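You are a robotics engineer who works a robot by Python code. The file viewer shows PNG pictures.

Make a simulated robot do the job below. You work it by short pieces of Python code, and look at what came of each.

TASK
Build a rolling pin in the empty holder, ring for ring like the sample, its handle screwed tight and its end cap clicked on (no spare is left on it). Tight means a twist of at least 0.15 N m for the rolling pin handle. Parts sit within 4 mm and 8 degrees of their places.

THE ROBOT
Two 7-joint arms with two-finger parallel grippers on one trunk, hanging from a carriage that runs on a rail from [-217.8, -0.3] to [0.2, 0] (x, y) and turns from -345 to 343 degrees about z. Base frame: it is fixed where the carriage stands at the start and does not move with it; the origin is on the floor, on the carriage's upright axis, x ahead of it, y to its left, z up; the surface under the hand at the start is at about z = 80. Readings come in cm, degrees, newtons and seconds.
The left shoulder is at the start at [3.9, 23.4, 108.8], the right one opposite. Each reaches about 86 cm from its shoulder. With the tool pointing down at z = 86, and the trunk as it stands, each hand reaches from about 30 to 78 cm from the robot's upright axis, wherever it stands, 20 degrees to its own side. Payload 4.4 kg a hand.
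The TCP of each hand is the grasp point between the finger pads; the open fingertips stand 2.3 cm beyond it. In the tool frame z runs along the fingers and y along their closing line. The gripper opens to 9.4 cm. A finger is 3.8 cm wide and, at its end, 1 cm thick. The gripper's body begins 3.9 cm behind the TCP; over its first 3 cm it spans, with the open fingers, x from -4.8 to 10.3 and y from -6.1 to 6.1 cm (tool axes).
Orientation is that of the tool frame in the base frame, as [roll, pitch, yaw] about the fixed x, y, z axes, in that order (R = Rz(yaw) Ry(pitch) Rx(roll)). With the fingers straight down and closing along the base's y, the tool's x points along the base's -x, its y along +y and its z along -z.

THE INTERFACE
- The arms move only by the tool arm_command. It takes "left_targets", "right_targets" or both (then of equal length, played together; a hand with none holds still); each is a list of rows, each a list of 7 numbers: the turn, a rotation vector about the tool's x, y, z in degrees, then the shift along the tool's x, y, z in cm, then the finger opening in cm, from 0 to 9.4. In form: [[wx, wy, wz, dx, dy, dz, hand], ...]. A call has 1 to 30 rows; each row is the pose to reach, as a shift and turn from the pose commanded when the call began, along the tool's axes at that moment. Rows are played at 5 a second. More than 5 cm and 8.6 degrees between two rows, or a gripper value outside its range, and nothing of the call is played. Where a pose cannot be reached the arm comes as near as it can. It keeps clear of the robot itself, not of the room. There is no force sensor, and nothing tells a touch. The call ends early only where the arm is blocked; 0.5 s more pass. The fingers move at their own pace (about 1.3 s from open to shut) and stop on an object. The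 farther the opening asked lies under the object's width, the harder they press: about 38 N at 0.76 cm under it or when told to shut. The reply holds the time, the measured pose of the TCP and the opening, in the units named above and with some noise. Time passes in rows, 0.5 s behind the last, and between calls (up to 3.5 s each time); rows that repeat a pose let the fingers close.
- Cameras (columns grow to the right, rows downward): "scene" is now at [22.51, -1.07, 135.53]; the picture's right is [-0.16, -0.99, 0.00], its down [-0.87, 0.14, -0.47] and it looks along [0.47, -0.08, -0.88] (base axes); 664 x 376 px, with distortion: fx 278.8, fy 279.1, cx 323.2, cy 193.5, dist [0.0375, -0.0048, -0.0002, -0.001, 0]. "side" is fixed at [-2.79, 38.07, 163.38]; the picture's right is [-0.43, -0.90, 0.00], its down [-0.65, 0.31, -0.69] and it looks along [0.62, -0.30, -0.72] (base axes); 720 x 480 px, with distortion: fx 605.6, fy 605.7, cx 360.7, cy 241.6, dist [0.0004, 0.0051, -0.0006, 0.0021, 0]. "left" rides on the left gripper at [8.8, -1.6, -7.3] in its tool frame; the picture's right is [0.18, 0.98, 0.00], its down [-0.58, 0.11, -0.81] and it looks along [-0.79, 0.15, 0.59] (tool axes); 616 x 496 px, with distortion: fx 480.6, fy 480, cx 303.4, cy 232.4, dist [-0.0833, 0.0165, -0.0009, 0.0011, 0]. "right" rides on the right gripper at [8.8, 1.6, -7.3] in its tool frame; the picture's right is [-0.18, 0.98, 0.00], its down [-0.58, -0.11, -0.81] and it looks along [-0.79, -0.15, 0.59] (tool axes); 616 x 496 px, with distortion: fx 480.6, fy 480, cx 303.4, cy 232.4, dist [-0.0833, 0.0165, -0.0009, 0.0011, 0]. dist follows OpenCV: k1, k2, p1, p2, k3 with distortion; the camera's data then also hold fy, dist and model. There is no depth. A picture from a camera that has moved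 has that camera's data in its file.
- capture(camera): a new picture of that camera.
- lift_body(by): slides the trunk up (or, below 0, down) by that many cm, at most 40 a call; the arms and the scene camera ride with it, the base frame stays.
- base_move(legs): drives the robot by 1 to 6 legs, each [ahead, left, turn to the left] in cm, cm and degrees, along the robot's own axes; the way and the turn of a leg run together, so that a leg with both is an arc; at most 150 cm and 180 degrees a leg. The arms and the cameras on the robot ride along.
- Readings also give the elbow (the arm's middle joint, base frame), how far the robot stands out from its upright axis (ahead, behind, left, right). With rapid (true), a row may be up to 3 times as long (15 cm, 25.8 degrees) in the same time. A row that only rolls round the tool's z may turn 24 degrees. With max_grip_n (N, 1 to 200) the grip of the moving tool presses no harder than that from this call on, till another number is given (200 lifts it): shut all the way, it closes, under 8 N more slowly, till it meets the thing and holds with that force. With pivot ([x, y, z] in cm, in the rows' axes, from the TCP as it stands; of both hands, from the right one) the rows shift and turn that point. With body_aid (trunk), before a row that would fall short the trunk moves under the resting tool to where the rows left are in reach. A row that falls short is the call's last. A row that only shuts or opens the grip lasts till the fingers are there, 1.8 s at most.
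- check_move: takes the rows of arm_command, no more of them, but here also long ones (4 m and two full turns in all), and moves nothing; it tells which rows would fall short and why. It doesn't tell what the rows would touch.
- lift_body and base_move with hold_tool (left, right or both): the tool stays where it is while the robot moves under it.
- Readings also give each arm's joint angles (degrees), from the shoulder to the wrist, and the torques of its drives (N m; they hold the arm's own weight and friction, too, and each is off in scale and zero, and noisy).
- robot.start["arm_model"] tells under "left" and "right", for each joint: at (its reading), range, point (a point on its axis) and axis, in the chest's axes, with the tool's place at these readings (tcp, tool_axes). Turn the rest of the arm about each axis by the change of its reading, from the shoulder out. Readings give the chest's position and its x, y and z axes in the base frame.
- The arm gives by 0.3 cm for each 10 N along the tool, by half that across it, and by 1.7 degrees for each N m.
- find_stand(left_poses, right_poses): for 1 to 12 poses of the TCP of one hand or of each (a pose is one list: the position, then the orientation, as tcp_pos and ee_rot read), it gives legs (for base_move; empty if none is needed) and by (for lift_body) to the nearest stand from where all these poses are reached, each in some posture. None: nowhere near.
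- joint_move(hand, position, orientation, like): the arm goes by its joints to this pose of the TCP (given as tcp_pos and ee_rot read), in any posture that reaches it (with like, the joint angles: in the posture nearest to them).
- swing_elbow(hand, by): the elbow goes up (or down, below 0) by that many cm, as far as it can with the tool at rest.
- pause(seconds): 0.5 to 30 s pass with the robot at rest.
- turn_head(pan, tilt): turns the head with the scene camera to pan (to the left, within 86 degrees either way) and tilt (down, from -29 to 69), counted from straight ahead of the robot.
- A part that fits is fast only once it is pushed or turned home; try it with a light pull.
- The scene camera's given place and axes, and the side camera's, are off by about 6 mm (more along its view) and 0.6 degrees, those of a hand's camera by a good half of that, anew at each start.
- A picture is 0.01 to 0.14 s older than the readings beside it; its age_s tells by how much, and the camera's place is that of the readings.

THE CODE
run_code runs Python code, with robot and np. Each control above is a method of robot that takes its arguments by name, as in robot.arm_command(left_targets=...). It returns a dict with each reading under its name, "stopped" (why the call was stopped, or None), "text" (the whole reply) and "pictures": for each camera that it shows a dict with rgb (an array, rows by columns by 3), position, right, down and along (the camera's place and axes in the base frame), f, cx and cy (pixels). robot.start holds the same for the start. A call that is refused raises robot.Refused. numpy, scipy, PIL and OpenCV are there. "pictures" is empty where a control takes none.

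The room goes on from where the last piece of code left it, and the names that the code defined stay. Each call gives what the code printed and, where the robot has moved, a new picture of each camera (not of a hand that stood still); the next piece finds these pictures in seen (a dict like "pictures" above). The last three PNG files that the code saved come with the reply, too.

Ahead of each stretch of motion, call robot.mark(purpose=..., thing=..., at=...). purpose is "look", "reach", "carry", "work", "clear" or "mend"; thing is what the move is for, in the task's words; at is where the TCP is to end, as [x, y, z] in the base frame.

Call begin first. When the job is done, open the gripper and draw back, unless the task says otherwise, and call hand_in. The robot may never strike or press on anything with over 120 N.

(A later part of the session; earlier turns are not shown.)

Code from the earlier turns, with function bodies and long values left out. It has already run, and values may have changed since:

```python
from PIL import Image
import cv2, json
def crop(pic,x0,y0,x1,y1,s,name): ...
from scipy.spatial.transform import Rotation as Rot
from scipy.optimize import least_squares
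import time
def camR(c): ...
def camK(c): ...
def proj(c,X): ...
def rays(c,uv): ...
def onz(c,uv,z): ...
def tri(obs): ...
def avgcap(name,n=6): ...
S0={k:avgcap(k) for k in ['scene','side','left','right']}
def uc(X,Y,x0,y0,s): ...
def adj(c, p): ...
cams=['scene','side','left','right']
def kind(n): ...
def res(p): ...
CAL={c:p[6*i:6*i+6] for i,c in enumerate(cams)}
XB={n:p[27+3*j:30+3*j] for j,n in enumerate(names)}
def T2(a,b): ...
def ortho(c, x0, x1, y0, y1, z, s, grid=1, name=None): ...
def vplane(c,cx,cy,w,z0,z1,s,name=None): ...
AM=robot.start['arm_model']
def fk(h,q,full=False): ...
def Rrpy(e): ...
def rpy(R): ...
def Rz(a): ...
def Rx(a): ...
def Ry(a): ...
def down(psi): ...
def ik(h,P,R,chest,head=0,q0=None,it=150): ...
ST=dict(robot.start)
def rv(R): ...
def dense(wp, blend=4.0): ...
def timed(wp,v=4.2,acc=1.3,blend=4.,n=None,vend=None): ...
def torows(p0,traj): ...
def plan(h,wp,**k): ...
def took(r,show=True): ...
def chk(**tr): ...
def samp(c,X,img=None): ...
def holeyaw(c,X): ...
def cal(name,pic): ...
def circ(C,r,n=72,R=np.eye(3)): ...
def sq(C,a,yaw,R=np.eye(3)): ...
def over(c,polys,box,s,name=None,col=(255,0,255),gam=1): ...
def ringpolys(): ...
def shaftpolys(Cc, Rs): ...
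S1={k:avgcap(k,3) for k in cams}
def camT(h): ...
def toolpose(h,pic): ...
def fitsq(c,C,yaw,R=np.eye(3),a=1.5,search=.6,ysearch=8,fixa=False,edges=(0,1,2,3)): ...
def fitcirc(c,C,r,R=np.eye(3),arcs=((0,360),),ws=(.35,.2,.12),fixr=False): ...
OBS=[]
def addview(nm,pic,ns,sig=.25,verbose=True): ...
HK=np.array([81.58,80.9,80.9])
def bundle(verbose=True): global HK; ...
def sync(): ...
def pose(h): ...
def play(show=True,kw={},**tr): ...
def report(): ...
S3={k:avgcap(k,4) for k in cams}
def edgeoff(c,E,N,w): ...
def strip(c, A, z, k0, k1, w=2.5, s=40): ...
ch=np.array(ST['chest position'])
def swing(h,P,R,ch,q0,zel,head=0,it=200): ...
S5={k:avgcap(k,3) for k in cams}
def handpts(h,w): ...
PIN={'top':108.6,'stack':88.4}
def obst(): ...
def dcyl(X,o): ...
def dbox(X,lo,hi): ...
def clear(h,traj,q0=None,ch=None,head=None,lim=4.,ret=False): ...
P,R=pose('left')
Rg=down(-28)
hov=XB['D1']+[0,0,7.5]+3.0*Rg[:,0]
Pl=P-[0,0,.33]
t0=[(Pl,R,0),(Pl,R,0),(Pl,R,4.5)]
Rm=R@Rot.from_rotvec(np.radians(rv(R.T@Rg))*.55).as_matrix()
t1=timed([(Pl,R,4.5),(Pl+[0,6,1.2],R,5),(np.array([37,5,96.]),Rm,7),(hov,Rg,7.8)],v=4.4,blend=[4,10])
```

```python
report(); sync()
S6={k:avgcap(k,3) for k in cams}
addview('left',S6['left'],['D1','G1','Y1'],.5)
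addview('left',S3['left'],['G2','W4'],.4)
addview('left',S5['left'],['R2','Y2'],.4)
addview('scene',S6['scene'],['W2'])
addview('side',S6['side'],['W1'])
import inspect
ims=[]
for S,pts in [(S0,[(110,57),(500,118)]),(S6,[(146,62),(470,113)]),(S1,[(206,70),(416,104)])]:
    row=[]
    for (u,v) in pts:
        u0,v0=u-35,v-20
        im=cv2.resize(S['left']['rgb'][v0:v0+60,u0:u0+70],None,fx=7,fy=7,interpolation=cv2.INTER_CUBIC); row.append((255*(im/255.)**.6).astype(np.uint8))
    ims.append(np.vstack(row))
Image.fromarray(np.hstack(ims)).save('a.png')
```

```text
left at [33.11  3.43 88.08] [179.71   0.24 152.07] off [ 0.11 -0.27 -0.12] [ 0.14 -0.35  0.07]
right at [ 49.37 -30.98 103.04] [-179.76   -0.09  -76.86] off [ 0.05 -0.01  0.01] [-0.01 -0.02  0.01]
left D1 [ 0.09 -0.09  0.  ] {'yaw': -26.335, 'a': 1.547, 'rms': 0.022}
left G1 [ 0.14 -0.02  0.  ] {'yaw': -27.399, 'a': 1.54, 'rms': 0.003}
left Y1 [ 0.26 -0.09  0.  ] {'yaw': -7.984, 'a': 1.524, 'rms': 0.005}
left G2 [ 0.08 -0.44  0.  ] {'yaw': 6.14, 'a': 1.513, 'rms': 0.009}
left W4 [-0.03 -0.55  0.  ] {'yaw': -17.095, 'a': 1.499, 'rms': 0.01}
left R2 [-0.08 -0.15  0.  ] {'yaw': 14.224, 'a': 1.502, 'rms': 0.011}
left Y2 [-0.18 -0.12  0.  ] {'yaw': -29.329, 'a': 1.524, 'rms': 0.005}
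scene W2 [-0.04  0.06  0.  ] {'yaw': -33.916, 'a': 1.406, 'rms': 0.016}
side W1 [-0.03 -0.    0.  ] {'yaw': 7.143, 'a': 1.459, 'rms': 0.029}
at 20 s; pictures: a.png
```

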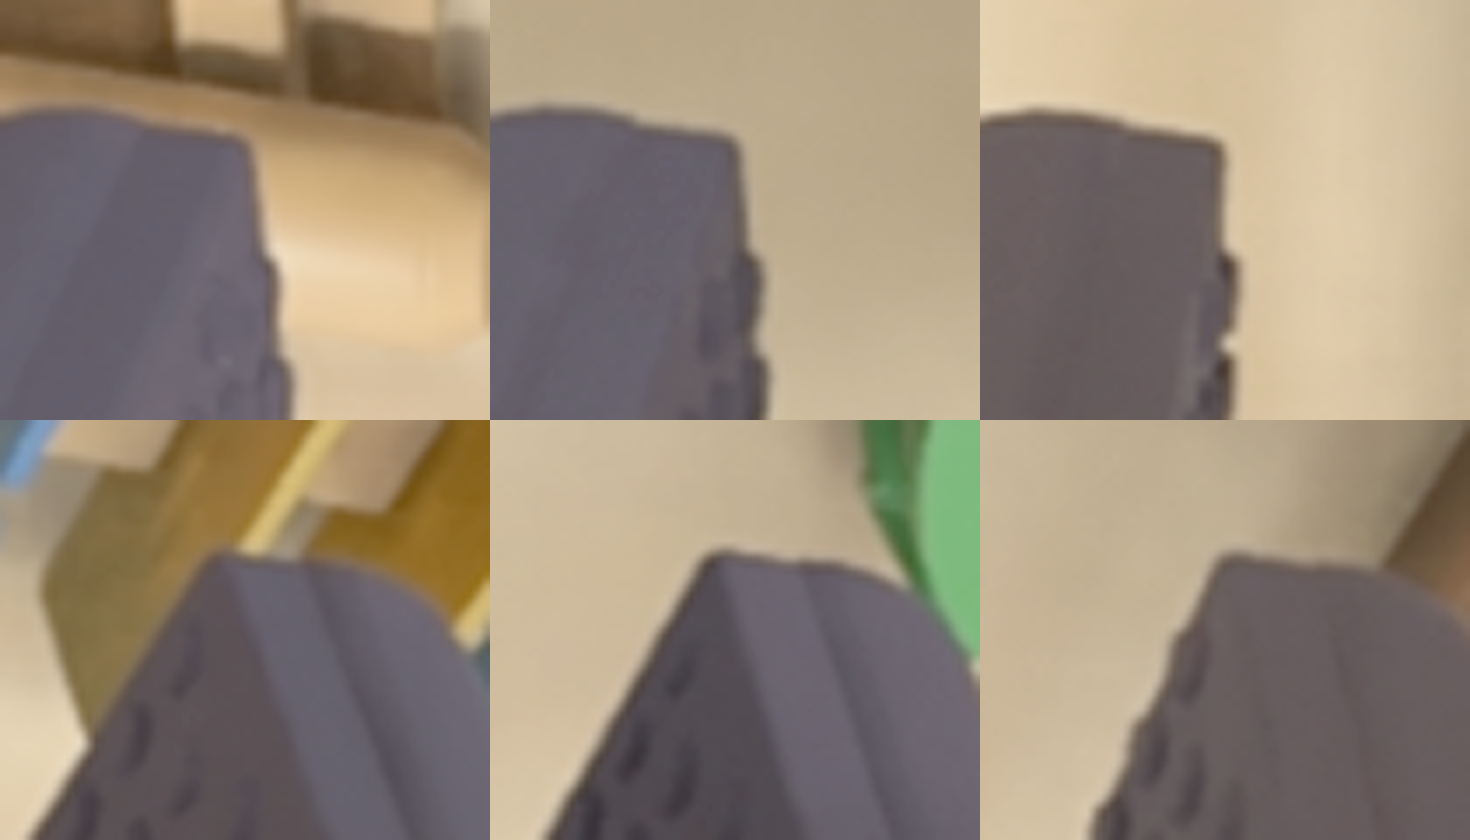

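```python
ims=[]
for S,pts in [(S0,[(124,122),(517,60)]),(S1,[(175,113),(455,69)])]:
    row=[]
    for (u,v) in pts:
        u0,v0=u-35,v-20
        im=cv2.resize(S['right']['rgb'][v0:v0+60,u0:u0+70],None,fx=7,fy=7,interpolation=cv2.INTER_CUBIC); row.append((255*(im/255.)**.6).astype(np.uint8))
    ims.append(np.vstack(row))
Image.fromarray(np.hstack(ims)).save('a.png')
```

```text
at 20 s; pictures: a.png
```

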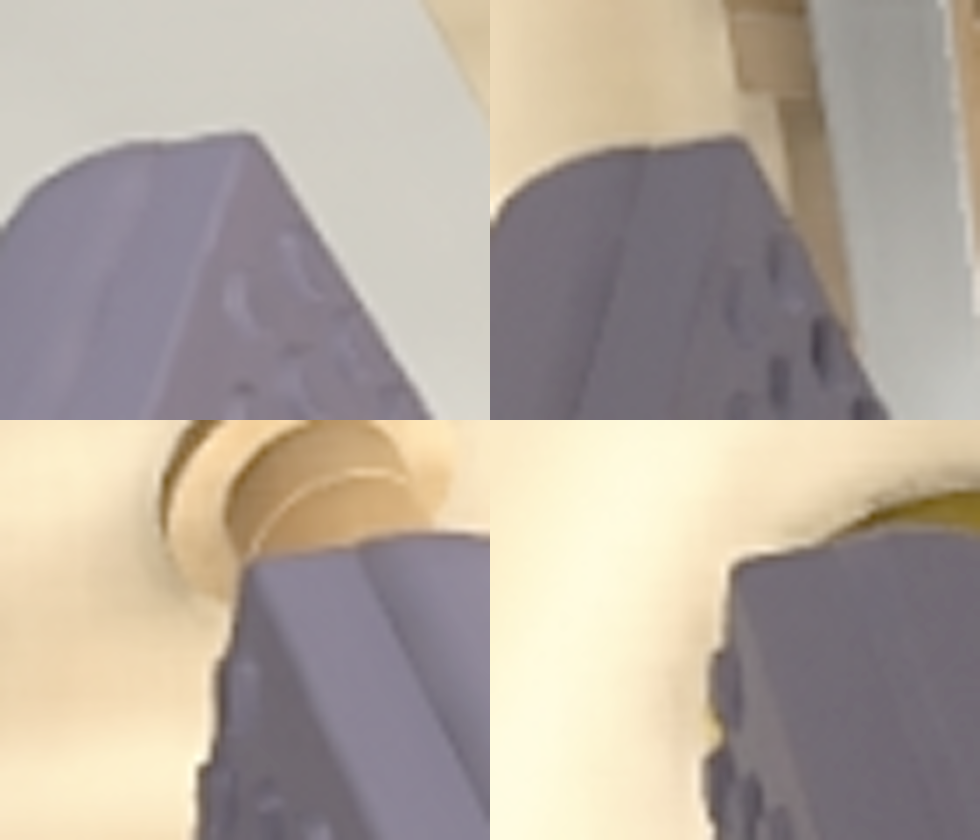

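```python
FO=[('left',9.39,-1,(109.7,56.4)),('left',9.39,1,(495.0,116.6)),('left',7.79,-1,(145.7,61.4)),('left',7.79,1,(466.6,111.1)),('left',5.0,-1,(205.1,70.0)),('left',5.0,1,(415.3,102.4)),
    ('right',9.4,-1,tuple(uc(255,132,89,102,7))),('right',9.4,1,tuple(uc(245,145,482,40,7))),('right',6.59,-1,tuple(uc(250,136,140,93,7))),('right',6.59,1,tuple(uc(243,147,420,49,7)))]
def toolcam(h,pic=None,p=None):
    t,M=camT(h); c=dict(S0[h] if pic is None else pic); c['position']=t; c['right'],c['down'],c['along']=M
    return adj(c,CAL[h] if p is None else p)
FC=np.array([1.87,.04,2.28]); VE={}
def bundle(verbose=True):
    global HK,FC
    ns=sorted(set(o[2] for o in OBS)); pics=[]
    for o in OBS:
        if not any(o[1] is p for _,p in pics): pics.append((o[0],o[1]))
    hp=[i for i,(nm,_) in enumerate(pics) if nm in('left','right')]
    grp=[[o for o in OBS if o[1] is p] for _,p in pics]
    idx=[np.array([ns.index(o[2]) for o in g]) for g in grp]; uvs=[np.array([o[3] for o in g]) for g in grp]; sg=[np.array([o[4] for o in g])[:,None] for g in grp]
    ks=[(j,kind(n)) for j,n in enumerate(ns) if kind(n) is not None and len(n)==2]
    def res(p):
        r=[]
        for i,c in enumerate(cams):
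            s=1 if i<2 else .55
            r+=[p[6*i:6*i+3]/(.45*s),p[6*i+3:6*i+6]/(np.array([.35,.35,.6])*s)]
        h=p[24:27]; f=p[27:30]; X=p[30:30+3*len(ns)].reshape(-1,3); E=p[30+3*len(ns):].reshape(-1,6)
        r.append((E/np.array([.1,.1,.1,.07,.07,.07])).ravel()); r.append((f-[1.87,.04,2.28])/[.06,.04,.05])
        for hh in ['left','right']:
            i=cams.index(hh); tc=toolcam(hh,None,p[6*i:6*i+6]); F=[o for o in FO if o[0]==hh]
            r.append(((proj(tc,[[f[0],o[2]*(o[1]/2+f[1]),f[2]] for o in F])-np.array([o[3] for o in F]))/.6).ravel())
        for k,(nm,pic) in enumerate(pics):
            i=cams.index(nm); q=p[6*i:6*i+6]+(E[hp.index(k)] if k in hp else 0)
            r.append(((proj(adj(pic,q),X[idx[k]])-uvs[k])/sg[k]).ravel())
        r.append(np.array([(X[j,2]-h[kd])/.02 for j,kd in ks]))
        return np.concatenate(r)
    p0=np.r_[np.concatenate([CAL[c] for c in cams]),HK,FC,np.concatenate([XB[n] for n in ns]),np.zeros(6*len(hp))]
    so=least_squares(res,p0,loss='soft_l1',f_scale=2); p=so.x; sd=np.sqrt(np.diag(np.linalg.inv(so.jac.T@so.jac)))
    for i,c in enumerate(cams): CAL[c]=p[6*i:6*i+6]
    HK=p[24:27]; FC=p[27:30]
    for j,n in enumerate(ns): XB[n]=p[30+3*j:33+3*j]
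    print('cost',round(so.cost,1),'dof',len(so.fun)-len(p),'heights',HK,sd[24:27],'finger',FC,'H',XB['H'])
    if verbose:
        for i,c in enumerate(cams): print(c,CAL[c],sd[6*i:6*i+6])
        if verbose>1:
            for j,n in enumerate(ns): print(n,XB[n],sd[30+3*j:33+3*j])
        print(p[30+3*len(ns):].reshape(-1,6))
t=time.time(); bundle(2); print(time.time()-t)
c=cal('left',S6['left'])
f=fitsq(c,XB['D1'],-27); g=fitcirc(c,XB['D1'],3.15,arcs=((-130,80),)); print(f['C'],f['yaw'],f['a'],g['C'],g['r'])
over(c,[sq(f['C'],1.5,f['yaw']),circ(g['C'],g['r']),circ(g['C']-[0,0,.8],g['r']),sq(f['C']-[0,0,.8],1.5,f['yaw']),circ(XB['Y1'],2.4),circ(XB['Y1']-[0,0,1.4],2.4),circ(XB['G1'],2.4),circ(XB['G1']-[0,0,1.4],2.4)],(190,0,616,290),3,'a.png',gam=.7)
A=XB['H']+[0,0,.6]; pol=shaftpolys(A,np.eye(3))
a=over(cal('scene',S6['scene']),pol,(325,122,365,222),10); b=over(cal('side',S6['side']),pol,(480,175,520,275),10)
Image.fromarray(np.hstack([a,b])).save('b.png')
```

```text
cost 23.1 dof 109 heights [81.43 80.84 80.79] [0.07 0.07 0.07] finger [1.9  0.1  2.27] H [45.21 -6.96 87.83]
scene [ 0.08  0.15 -0.23 -0.37 -0.39  0.2 ] [0.14 0.13 0.08 0.15 0.15 0.13]
side [ 0.06 -0.08 -0.2   0.13 -0.03  0.21] [0.1  0.11 0.08 0.21 0.2  0.23]
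left [ 0.05  0.08  0.09  0.13 -0.   -0.21] [0.11 0.11 0.08 0.03 0.06 0.07]
right [-0.06  0.18 -0.02 -0.45 -0.13 -0.06] [0.12 0.12 0.09 0.03 0.05 0.07]
B1 [50.9  20.33 81.44] [0.07 0.07 0.08]
B2 [ 69.3  -25.99  81.43] [0.1  0.1  0.08]
B3 [ 40.58 -26.96  81.44] [0.07 0.09 0.08]
D1 [35.74  2.18 80.79] [0.06 0.06 0.07]
D2 [37.49 21.9  80.78] [0.08 0.08 0.07]
G1 [37.36 12.09 81.43] [0.07 0.06 0.08]
G2 [ 61.02 -26.83  81.44] [0.08 0.09 0.08]
G3 [ 65.2  -38.66  81.43] [0.1  0.12 0.08]
H [45.21 -6.96 87.83] [0.05 0.06 0.07]
O1 [56.15 12.77 80.79] [0.07 0.07 0.07]
O2 [46.89 12.83 80.8 ] [0.07 0.07 0.07]
R1 [70.64 17.87 81.43] [0.11 0.08 0.08]
R2 [ 48.26 -27.44  81.43] [0.07 0.09 0.08]
R3 [ 82.15 -36.45  81.43] [0.12 0.12 0.08]
W1 [63.42 12.28 80.84] [0.08 0.07 0.07]
W2 [62.54 20.45 80.83] [0.08 0.08 0.07]
W3 [ 46.05 -18.31  80.84] [0.05 0.06 0.07]
W4 [ 44.71 -35.85  80.84] [0.07 0.1  0.07]
Y1 [45.68  2.55 81.44] [0.07 0.06 0.08]
Y2 [ 35.85 -18.41  81.44] [0.06 0.07 0.08]
Y3 [ 53.   -36.5   81.43] [0.08 0.11 0.08]
sg1 [ 73.79 -10.88  85.17] [0.14 0.08 0.16]
sg2 [ 73.74 -20.85  85.21] [0.16 0.09 0.19]
tip [ 56.82 -21.92  82.59] [0.09 0.09 0.13]
[[-0.    0.04 -0.01 -0.02 -0.02 -0.04]
 [-0.01 -0.01 -0.03  0.   -0.    0.01]
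 [-0.    0.02 -0.01 -0.01 -0.01 -0.02]
 [ 0.01 -0.06  0.02  0.05  0.   -0.  ]
 [-0.03 -0.02 -0.    0.04 -0.01 -0.01]
 [ 0.1   0.01  0.01 -0.01  0.06  0.01]
 [-0.07  0.05 -0.02 -0.04 -0.05 -0.01]]
9.091431140899658
[35.74  2.12 80.79] -26.296543815973592 1.5303403106105808 [35.78  2.13 80.79] 3.176446214300222
at 20 s; pictures: a.png, b.png
```

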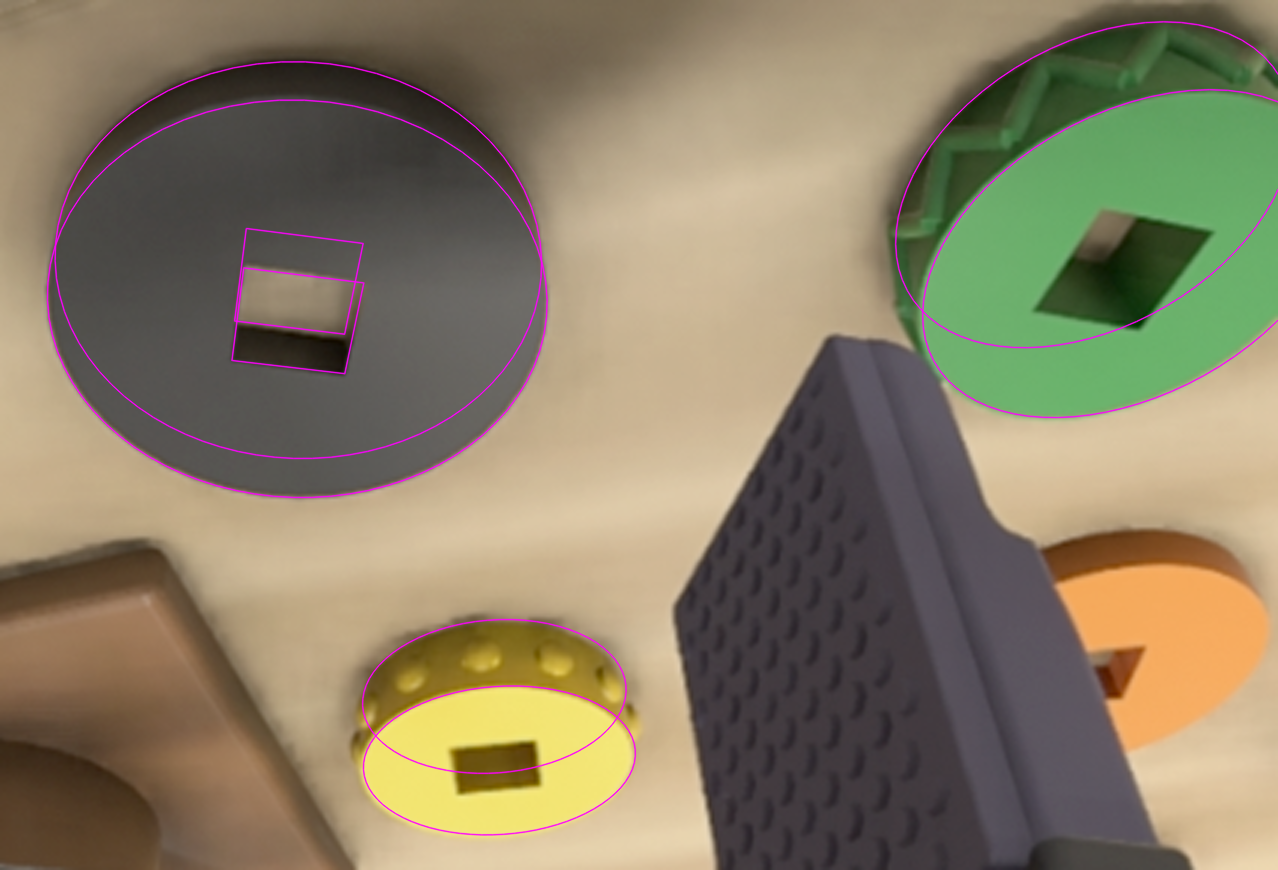

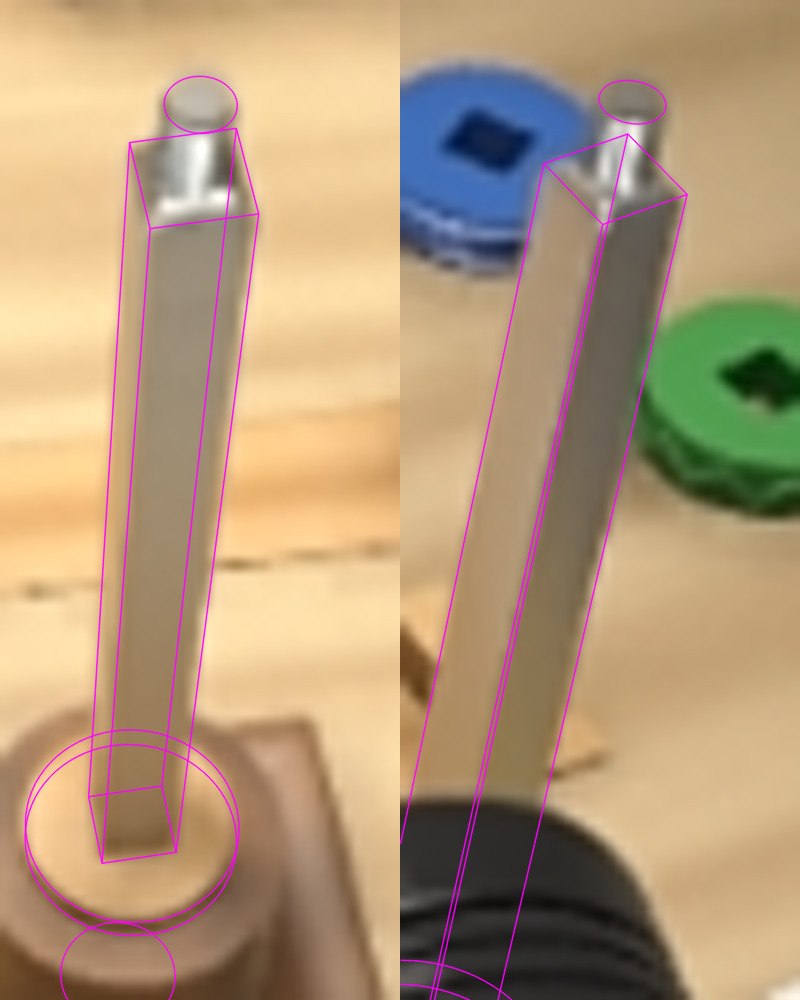

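```python
ZG=82.47
Rg=down(-26.5); Pg=np.array([35.75,2.12,ZG])
robot.mark(purpose='reach',thing='dark ring (ring 1)',at=Pg.tolist())
tl=plan('left',[(Pg+[0,0,2.2],Rg,7.6),(Pg,Rg,7.6)],acc=1.0,vend=.5,blend=2.)
clear('left',tl)
r=play(left=tl+[(Pg,Rg,7.6),(Pg,Rg,5.7)])
```

```text
left 7 rows; near: {('fing', 'table'): (0.2, 6)} | ik err 0.0 margin 15 end q [ 76.  22. -93. 122.  74. -90.  74.] el [38.66 34.67 99.76]
t 23.4 stopped None
left [35.87, 2.1, 82.39] [-179.8, 0.1, 153.3] w 6.27 q [75.7, 22.4, -93.2, 122.0, 74.1, -89.5, 73.3] el [38.57, 34.86, 99.55] tq [19.22, 0.33, 5.84, 0.57, 0.07, -0.02, 0.12]
right [49.61, -31.08, 103.06] [-179.8, -0.1, -76.9] w 6.59 q [101.3, 57.5, -87.6, 106.0, 99.0, -99.6, -53.8] el [25.63, -53.54, 113.43] tq [15.07, -2.4, 8.94, -1.45, 0.17, -0.03, 0.1]
at 23 s; pictures: scene, left, side
```

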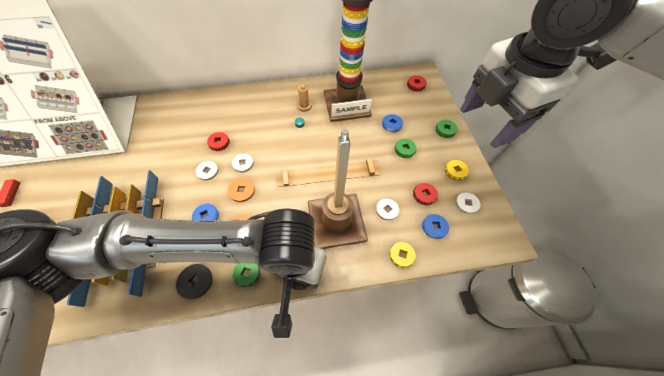

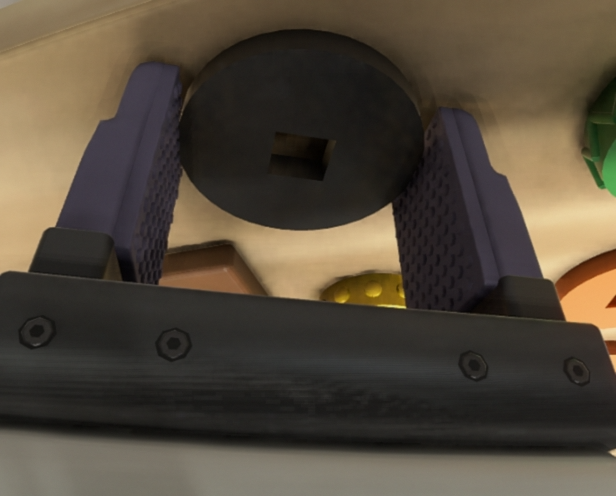

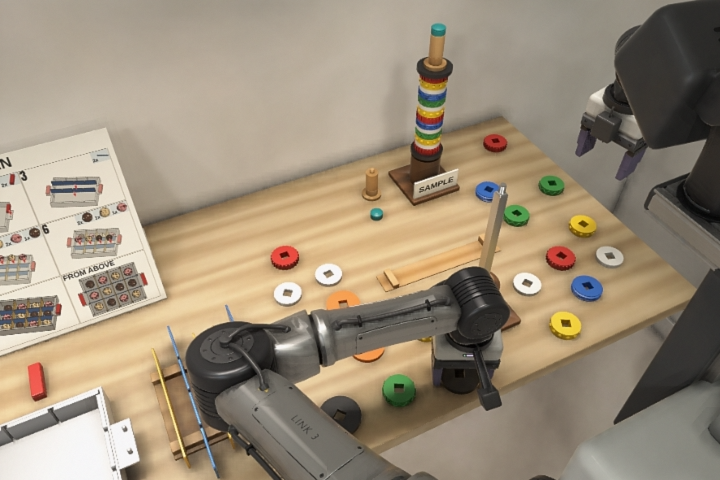

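```python
report(); sync()
TH={'D':.8,'W':.8,'R':1.4,'Y':1.4,'G':1.4,'B':1.4}; RAD={'D':3.16,'W':2.4,'R':2.4,'Y':2.4,'G':2.4,'B':2.4}; DIA={'D':6.32,'W':4.8,'R':5.1,'Y':5.1,'G':5.1,'B':5.1}
def inhand(h,n,zt,pic=None,name=None,guess=(0,0,0)):
    pic=avgcap(h,3) if pic is None else pic; tc=toolcam(h,pic)
    f=fitsq(tc,[guess[0],guess[1],zt],guess[2],search=.4,a=1.52)
    g=fitcirc(tc,f['C'],RAD[n[0]],arcs=((-50,50),(130,230)),ws=(.15,.1,.08))
    print('in hand',n,f['C'],'yaw %.1f a %.3f rms %.3f'%(f['yaw'],f['a'],f['rms']),'| circle',g['C'],'r %.3f rms %.3f'%(g['r'],g['rms']))
    im=over(tc,[sq(f['C'],f['a'],f['yaw']),circ(g['C'],g['r'])],(170,0,450,270),3,name,gam=.6)
    return f,g,im
P,R=pose('left'); zt=P[2]-80.8
f,g,im=inhand('left','D1',zt,name='a.png')
TIP=np.array([45.21,-6.92,108.6])
Rt=down(0); Pt=TIP+[0,0,.8+zt+.8]-Rt@np.r_[f['C'][:2],0]
tl=plan('left',[(P+[0,0,4],R,5.7),(np.array([37,1.2,Pt[2]+1.5]),down(-8),5.7),(Pt+[0,0,1.5],Rt,5.7),(Pt,Rt,5.7)],blend=[3,5,1.5],vend=.8)
def hover(n,psi): 
    R=down(psi); return np.r_[XB[n][:2],88.0]+3.0*R[:,0],R
Ph,Rh=hover('R2',104.2)
tr=plan('right',[(Ph,Rh,6.6)],n=12)
clear('left',tl);clear('right',tr); r=chk(left=tl,right=tr)
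robot.mark(purpose='carry',thing='dark ring (ring 1) onto the shaft; right hand to the red ring',at=Pt.tolist())
if 'every row is in reach' in r['text']: play(left=tl,right=tr)
```

```text
left at [35.9   2.26 82.5 ] [-179.81    0.04  153.32] off [0.15 0.14 0.03] [-0.19  0.05 -0.18]
right at [ 49.37 -30.98 103.04] [-179.76   -0.08  -76.87] off [0. 0. 0.] [ 0.01 -0.   -0.01]
in hand D1 [0.02 0.   1.7 ] yaw 0.0 a 1.542 rms 0.015 | circle [0.02 0.02 1.7 ] r 3.234 rms 0.011
left 14 rows; near: {('fing', 'shaft'): (2.1, 13), ('fing', 'table'): (1.1, 0)} | ik err 0.0 margin 7 end q [ 104.    5.  -75.   88.  104. -106.   86.] el [ 40.16  23.85 118.29]
right 12 rows; near: {} | ik err 0.0 margin 16 end q [ 88.  58. -94. 109.  87. -85. -53.] el [ 26.21 -53.56 107.48]
every row is in reach
t 26.7 stopped None
left [45.07, -6.98, 111.7] [179.8, 0.1, 180.0] w 6.25 q [108.0, 6.4, -81.4, 88.6, 107.9, -100.7, 85.2] el [39.27, 24.65, 120.93] tq [21.62, 3.82, 7.26, -3.36, 0.07, 0.06, 0.12]
right [48.92, -30.53, 87.99] [179.6, 0.2, -75.5] w 6.59 q [86.1, 58.3, -92.7, 108.8, 86.4, -85.2, -53.9] el [26.04, -53.66, 107.35] tq [14.46, 2.6, 8.95, 0.14, 0.1, 0.0, 0.04]
at 27 s; pictures: scene, right, left, side, a.png
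```

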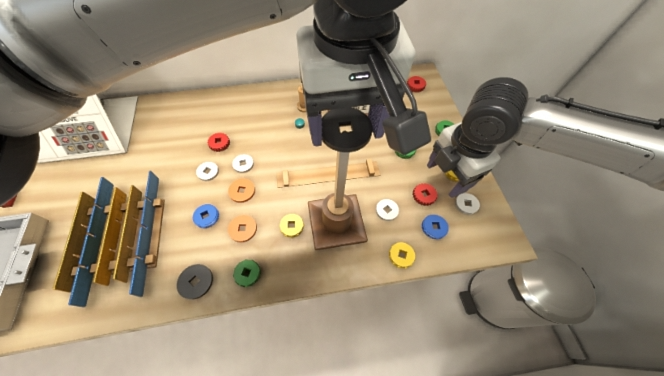

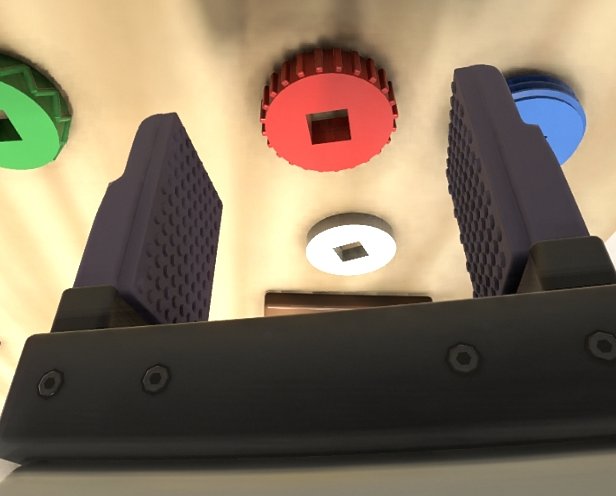

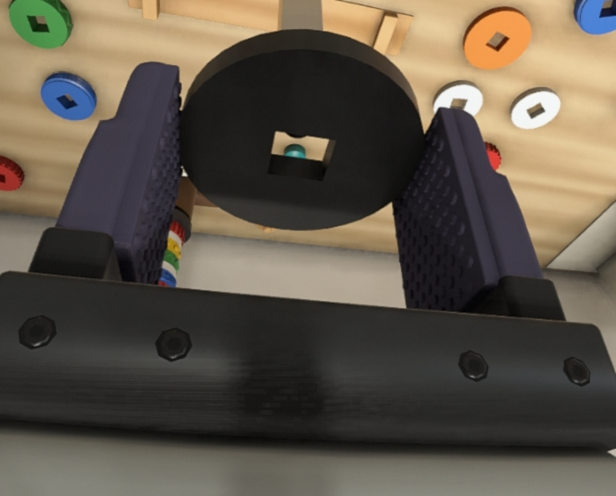

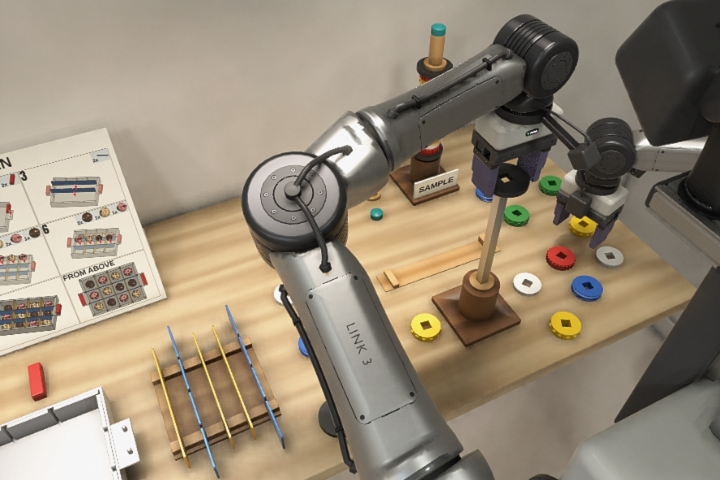

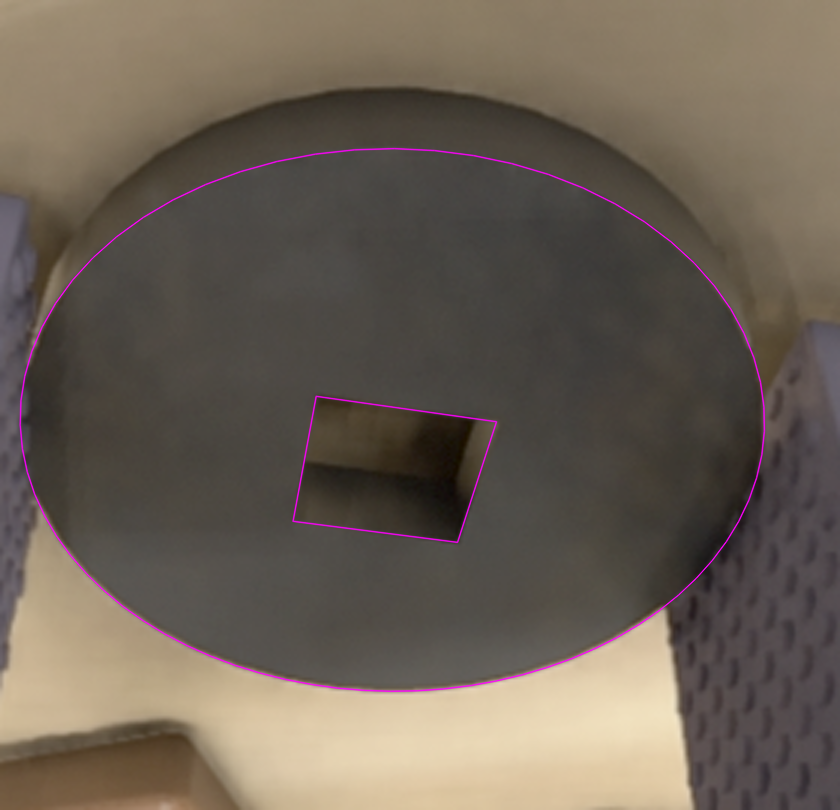

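```python
report(); sync()
S7={k:avgcap(k,4) for k in cams}
P,R=pose('left')
f,g,im=inhand('left','D1',1.66,S7['left'])
Cw=P+R@f['C']; print('ring top centre',Cw)
def toppolys(T,yaw=0):
    a=sq(T-[0,0,1.4],1.4,yaw); b=sq(T-[0,0,12],1.4,yaw)
    return [a]+[np.linspace(a[i],b[i],10) for i in range(4)]+[circ(T,.45)]
c=cal('left',S7['left'])
over(c,toppolys(TIP)+[sq(Cw,1.52,0,R)],(240,0,360,200),6,'a.png',gam=.6)
pol=toppolys(TIP)+[sq(Cw,1.52,0,R),circ(Cw,3.2,R=R)]
a=over(cal('scene',S7['scene']),pol,(310,100,380,190),9,gam=.6); b=over(cal('side',S7['side']),pol,(475,150,545,240),9,gam=.6)
Image.fromarray(np.hstack([a,b])).save('b.png')
for nm in ['scene','side']:
    c=cal(nm,S7[nm]); ff=fitsq(c,Cw,0,a=1.52,search=.3); gg=fitcirc(c,Cw,3.2); print(nm,ff['C'],ff['yaw'],ff['a'],gg['C'],gg['r'])
```

```text
left at [ 45.22  -6.82 111.67] [179.89  -0.05 179.96] off [-0.02  0.1  -0.23] [ 0.11  0.05 -0.04]
right at [ 49.03 -30.42  87.88] [179.66   0.06 -75.43] off [ 0.03 -0.08 -0.12] [-0.03  0.35  0.37]
in hand D1 [ 0.04 -0.03  1.66] yaw -2.7 a 1.487 rms 0.045 | circle [0.06 0.01 1.66] r 3.221 rms 0.009
ring top centre [ 45.17  -6.85 110.01]
scene [ 45.18  -6.91 110.01] -5.9908937863262635 1.422143368288736 [ 45.07  -7.03 110.01] 3.1756153556482642
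side [ 45.13  -7.03 110.01] -0.3999977474603462 1.513820052313165 [ 45.05  -7.05 110.01] 3.1954782663492307
at 27 s; pictures: a.png, b.png
```

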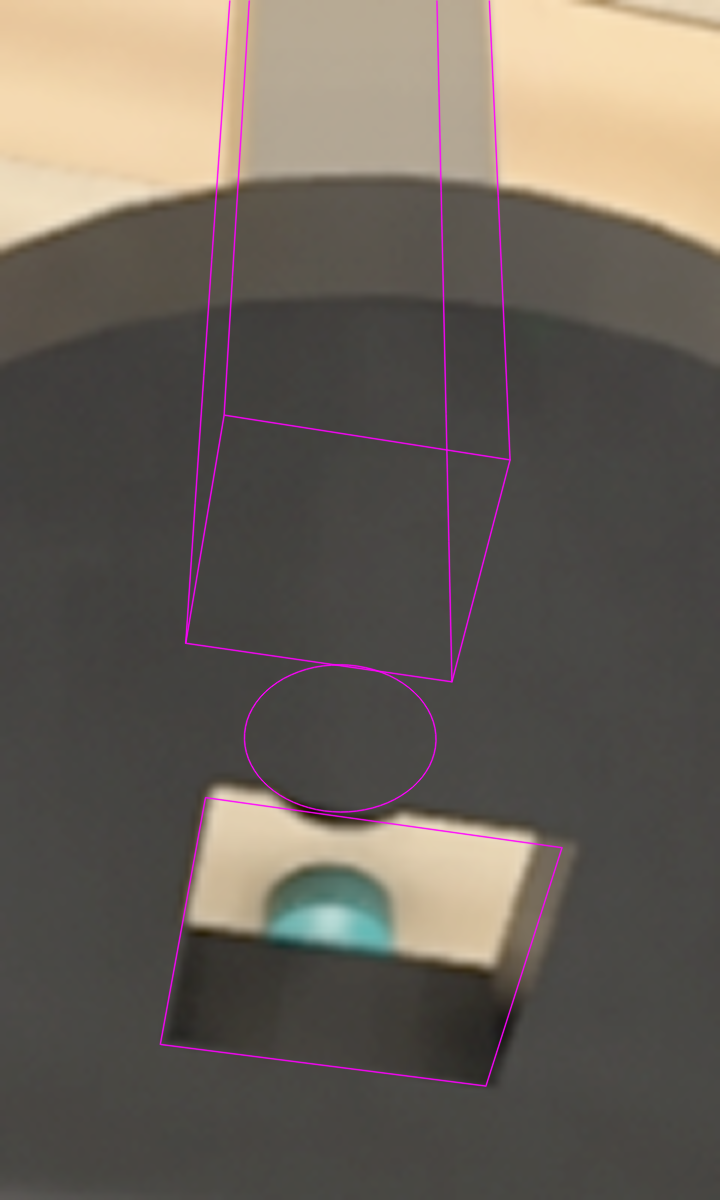

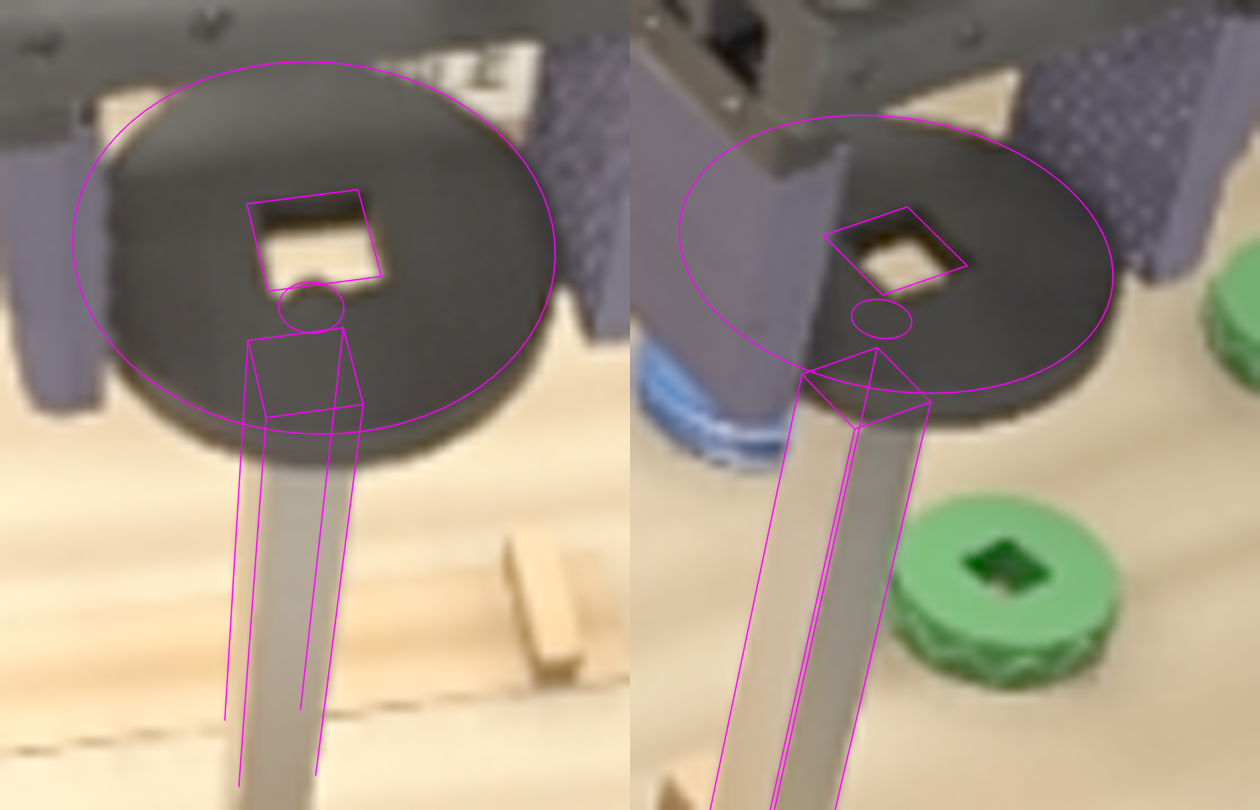

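```python
P,R=pose('left')
P1=P+[.07,-.1,-1.6]; R1=down(0)
robot.mark(purpose='carry',thing='dark ring (ring 1) onto the shaft',at=(P1-[0,0,3.5]).tolist())
play(left=plan('left',[(P1,R1,5.7)],acc=.6))
```

```text
t 27.8 stopped None
left [45.02, -7.01, 110.07] [-179.9, 0.0, -179.9] w 6.25 q [106.5, 6.6, -82.2, 89.8, 106.5, -99.3, 85.8] el [39.85, 24.62, 120.08] tq [22.01, 2.31, 6.56, -3.14, 0.21, -0.14, 0.23]
right [48.91, -30.54, 87.98] [179.6, 0.2, -75.5] w 6.59 q [86.1, 58.3, -92.7, 108.8, 86.4, -85.2, -54.0] el [26.04, -53.66, 107.35] tq [14.93, 1.8, 9.11, -0.02, 0.19, -0.05, 0.11]
at 28 s; pictures: scene, left, side
```

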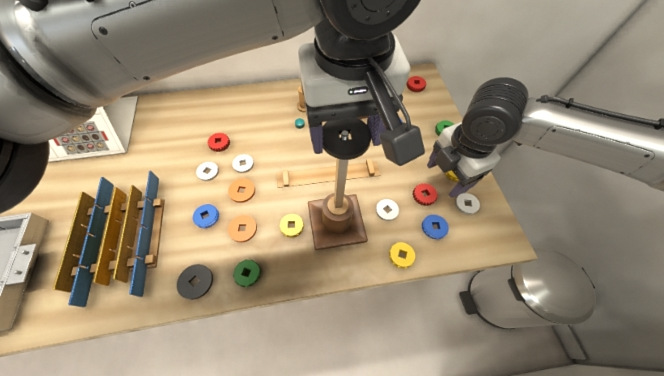

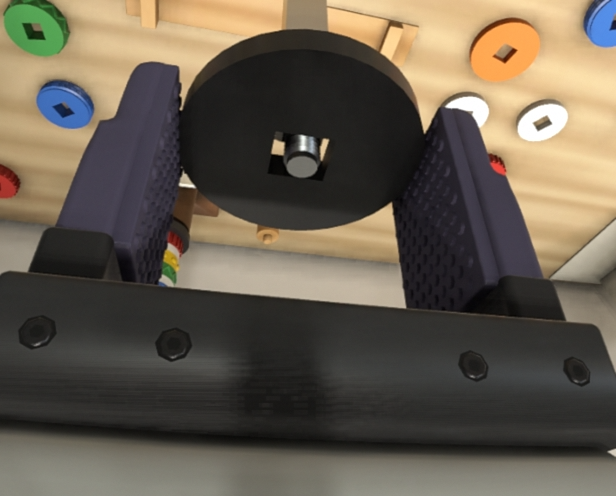

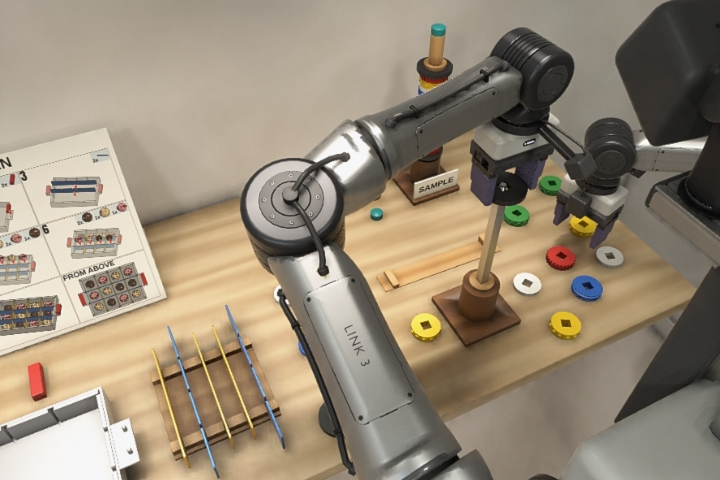

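```python
report(); sync()
S8={k:avgcap(k,4) for k in cams}
P,R=pose('left'); c=cal('left',S8['left'])
Cw=P+R@np.array([.04,0,1.66]); print(Cw)
a=over(c,toppolys(TIP)+[sq(Cw,1.52,0,R)],(240,0,360,210),6,gam=.5); b=over(c,[],(240,0,360,210),6,gam=.5)
Image.fromarray(np.hstack([a,b])).save('a.png')
pol=toppolys(TIP)+[sq(Cw,1.52,0,R),circ(Cw,3.2,R=R)]
a=over(cal('scene',S8['scene']),pol,(310,100,380,190),9,gam=.6); b=over(cal('side',S8['side']),pol,(475,150,545,240),9,gam=.6)
Image.fromarray(np.hstack([a,b])).save('b.png')
```

```text
left at [ 45.29  -7.1  110.03] [-179.9    -0.14 -179.9 ] off [ 0.   -0.17 -0.04] [-0.1   0.14  0.1 ]
right at [ 49.02 -30.43  87.87] [179.65   0.06 -75.44] off [-0.01 -0.01 -0.01] [ 0.    0.01 -0.01]
[ 45.24  -7.1  108.37]
at 28 s; pictures: a.png, b.png
```

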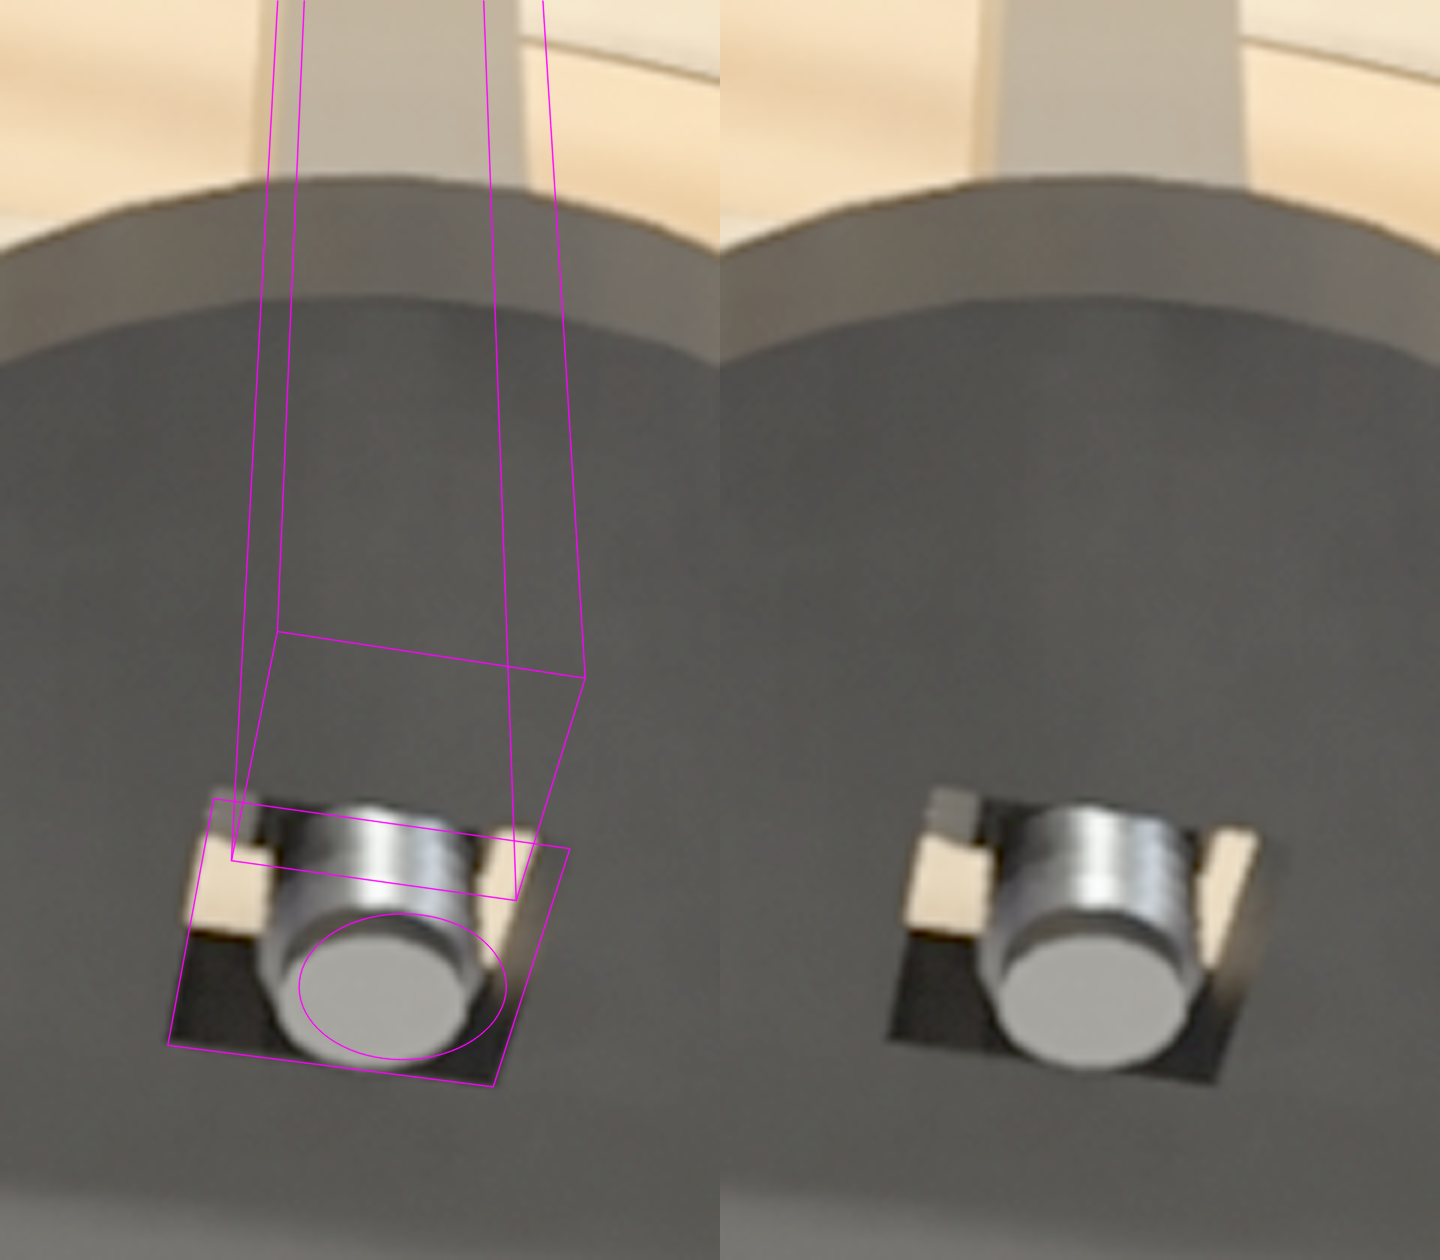

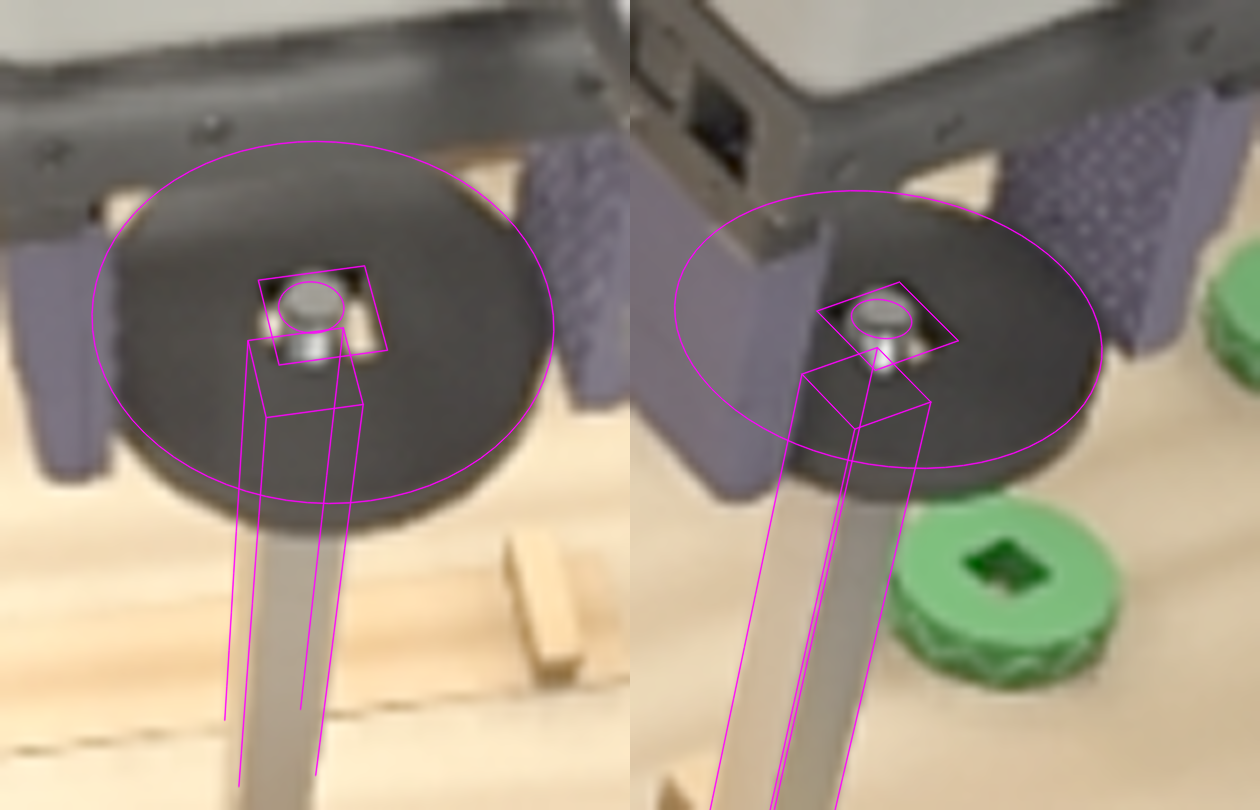

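```python
P,R=pose('left')
tc=toolcam('left',S8['left'])
g=fitcirc(tc,onz(tc,uc(374,1003,240,0,6),P[2]-108.65)[0],.4,ws=(.1,.06,.05)); print(g['C'],g['r'])
d=R@np.r_[g['C'][:2]-[.03,0],0]; print(d)
zs=[.15,.4,.8,1.4,2.2,3.0,3.6,4.0]
play(left=[(P+d-[0,0,z],R,5.7) for z in zs])
```

```text
[0.01 0.06 1.38] 0.403158571112816
[ 0.02  0.06 -0.  ]
t 29.9 stopped None
left [45.2, -6.83, 106.32] [-179.9, -0.1, -179.9] w 6.25 q [103.9, 7.5, -85.3, 92.8, 104.1, -95.6, 86.7] el [40.33, 25.35, 118.54] tq [21.42, 2.97, 6.75, -2.62, -0.01, -0.01, 0.15]
right [48.91, -30.54, 87.99] [179.6, 0.2, -75.5] w 6.59 q [86.0, 58.3, -93.1, 108.7, 86.2, -84.8, -53.9] el [25.98, -53.51, 107.55] tq [15.15, 2.15, 8.98, 0.05, 0.2, -0.01, 0.11]
at 30 s; pictures: scene, left, side
```

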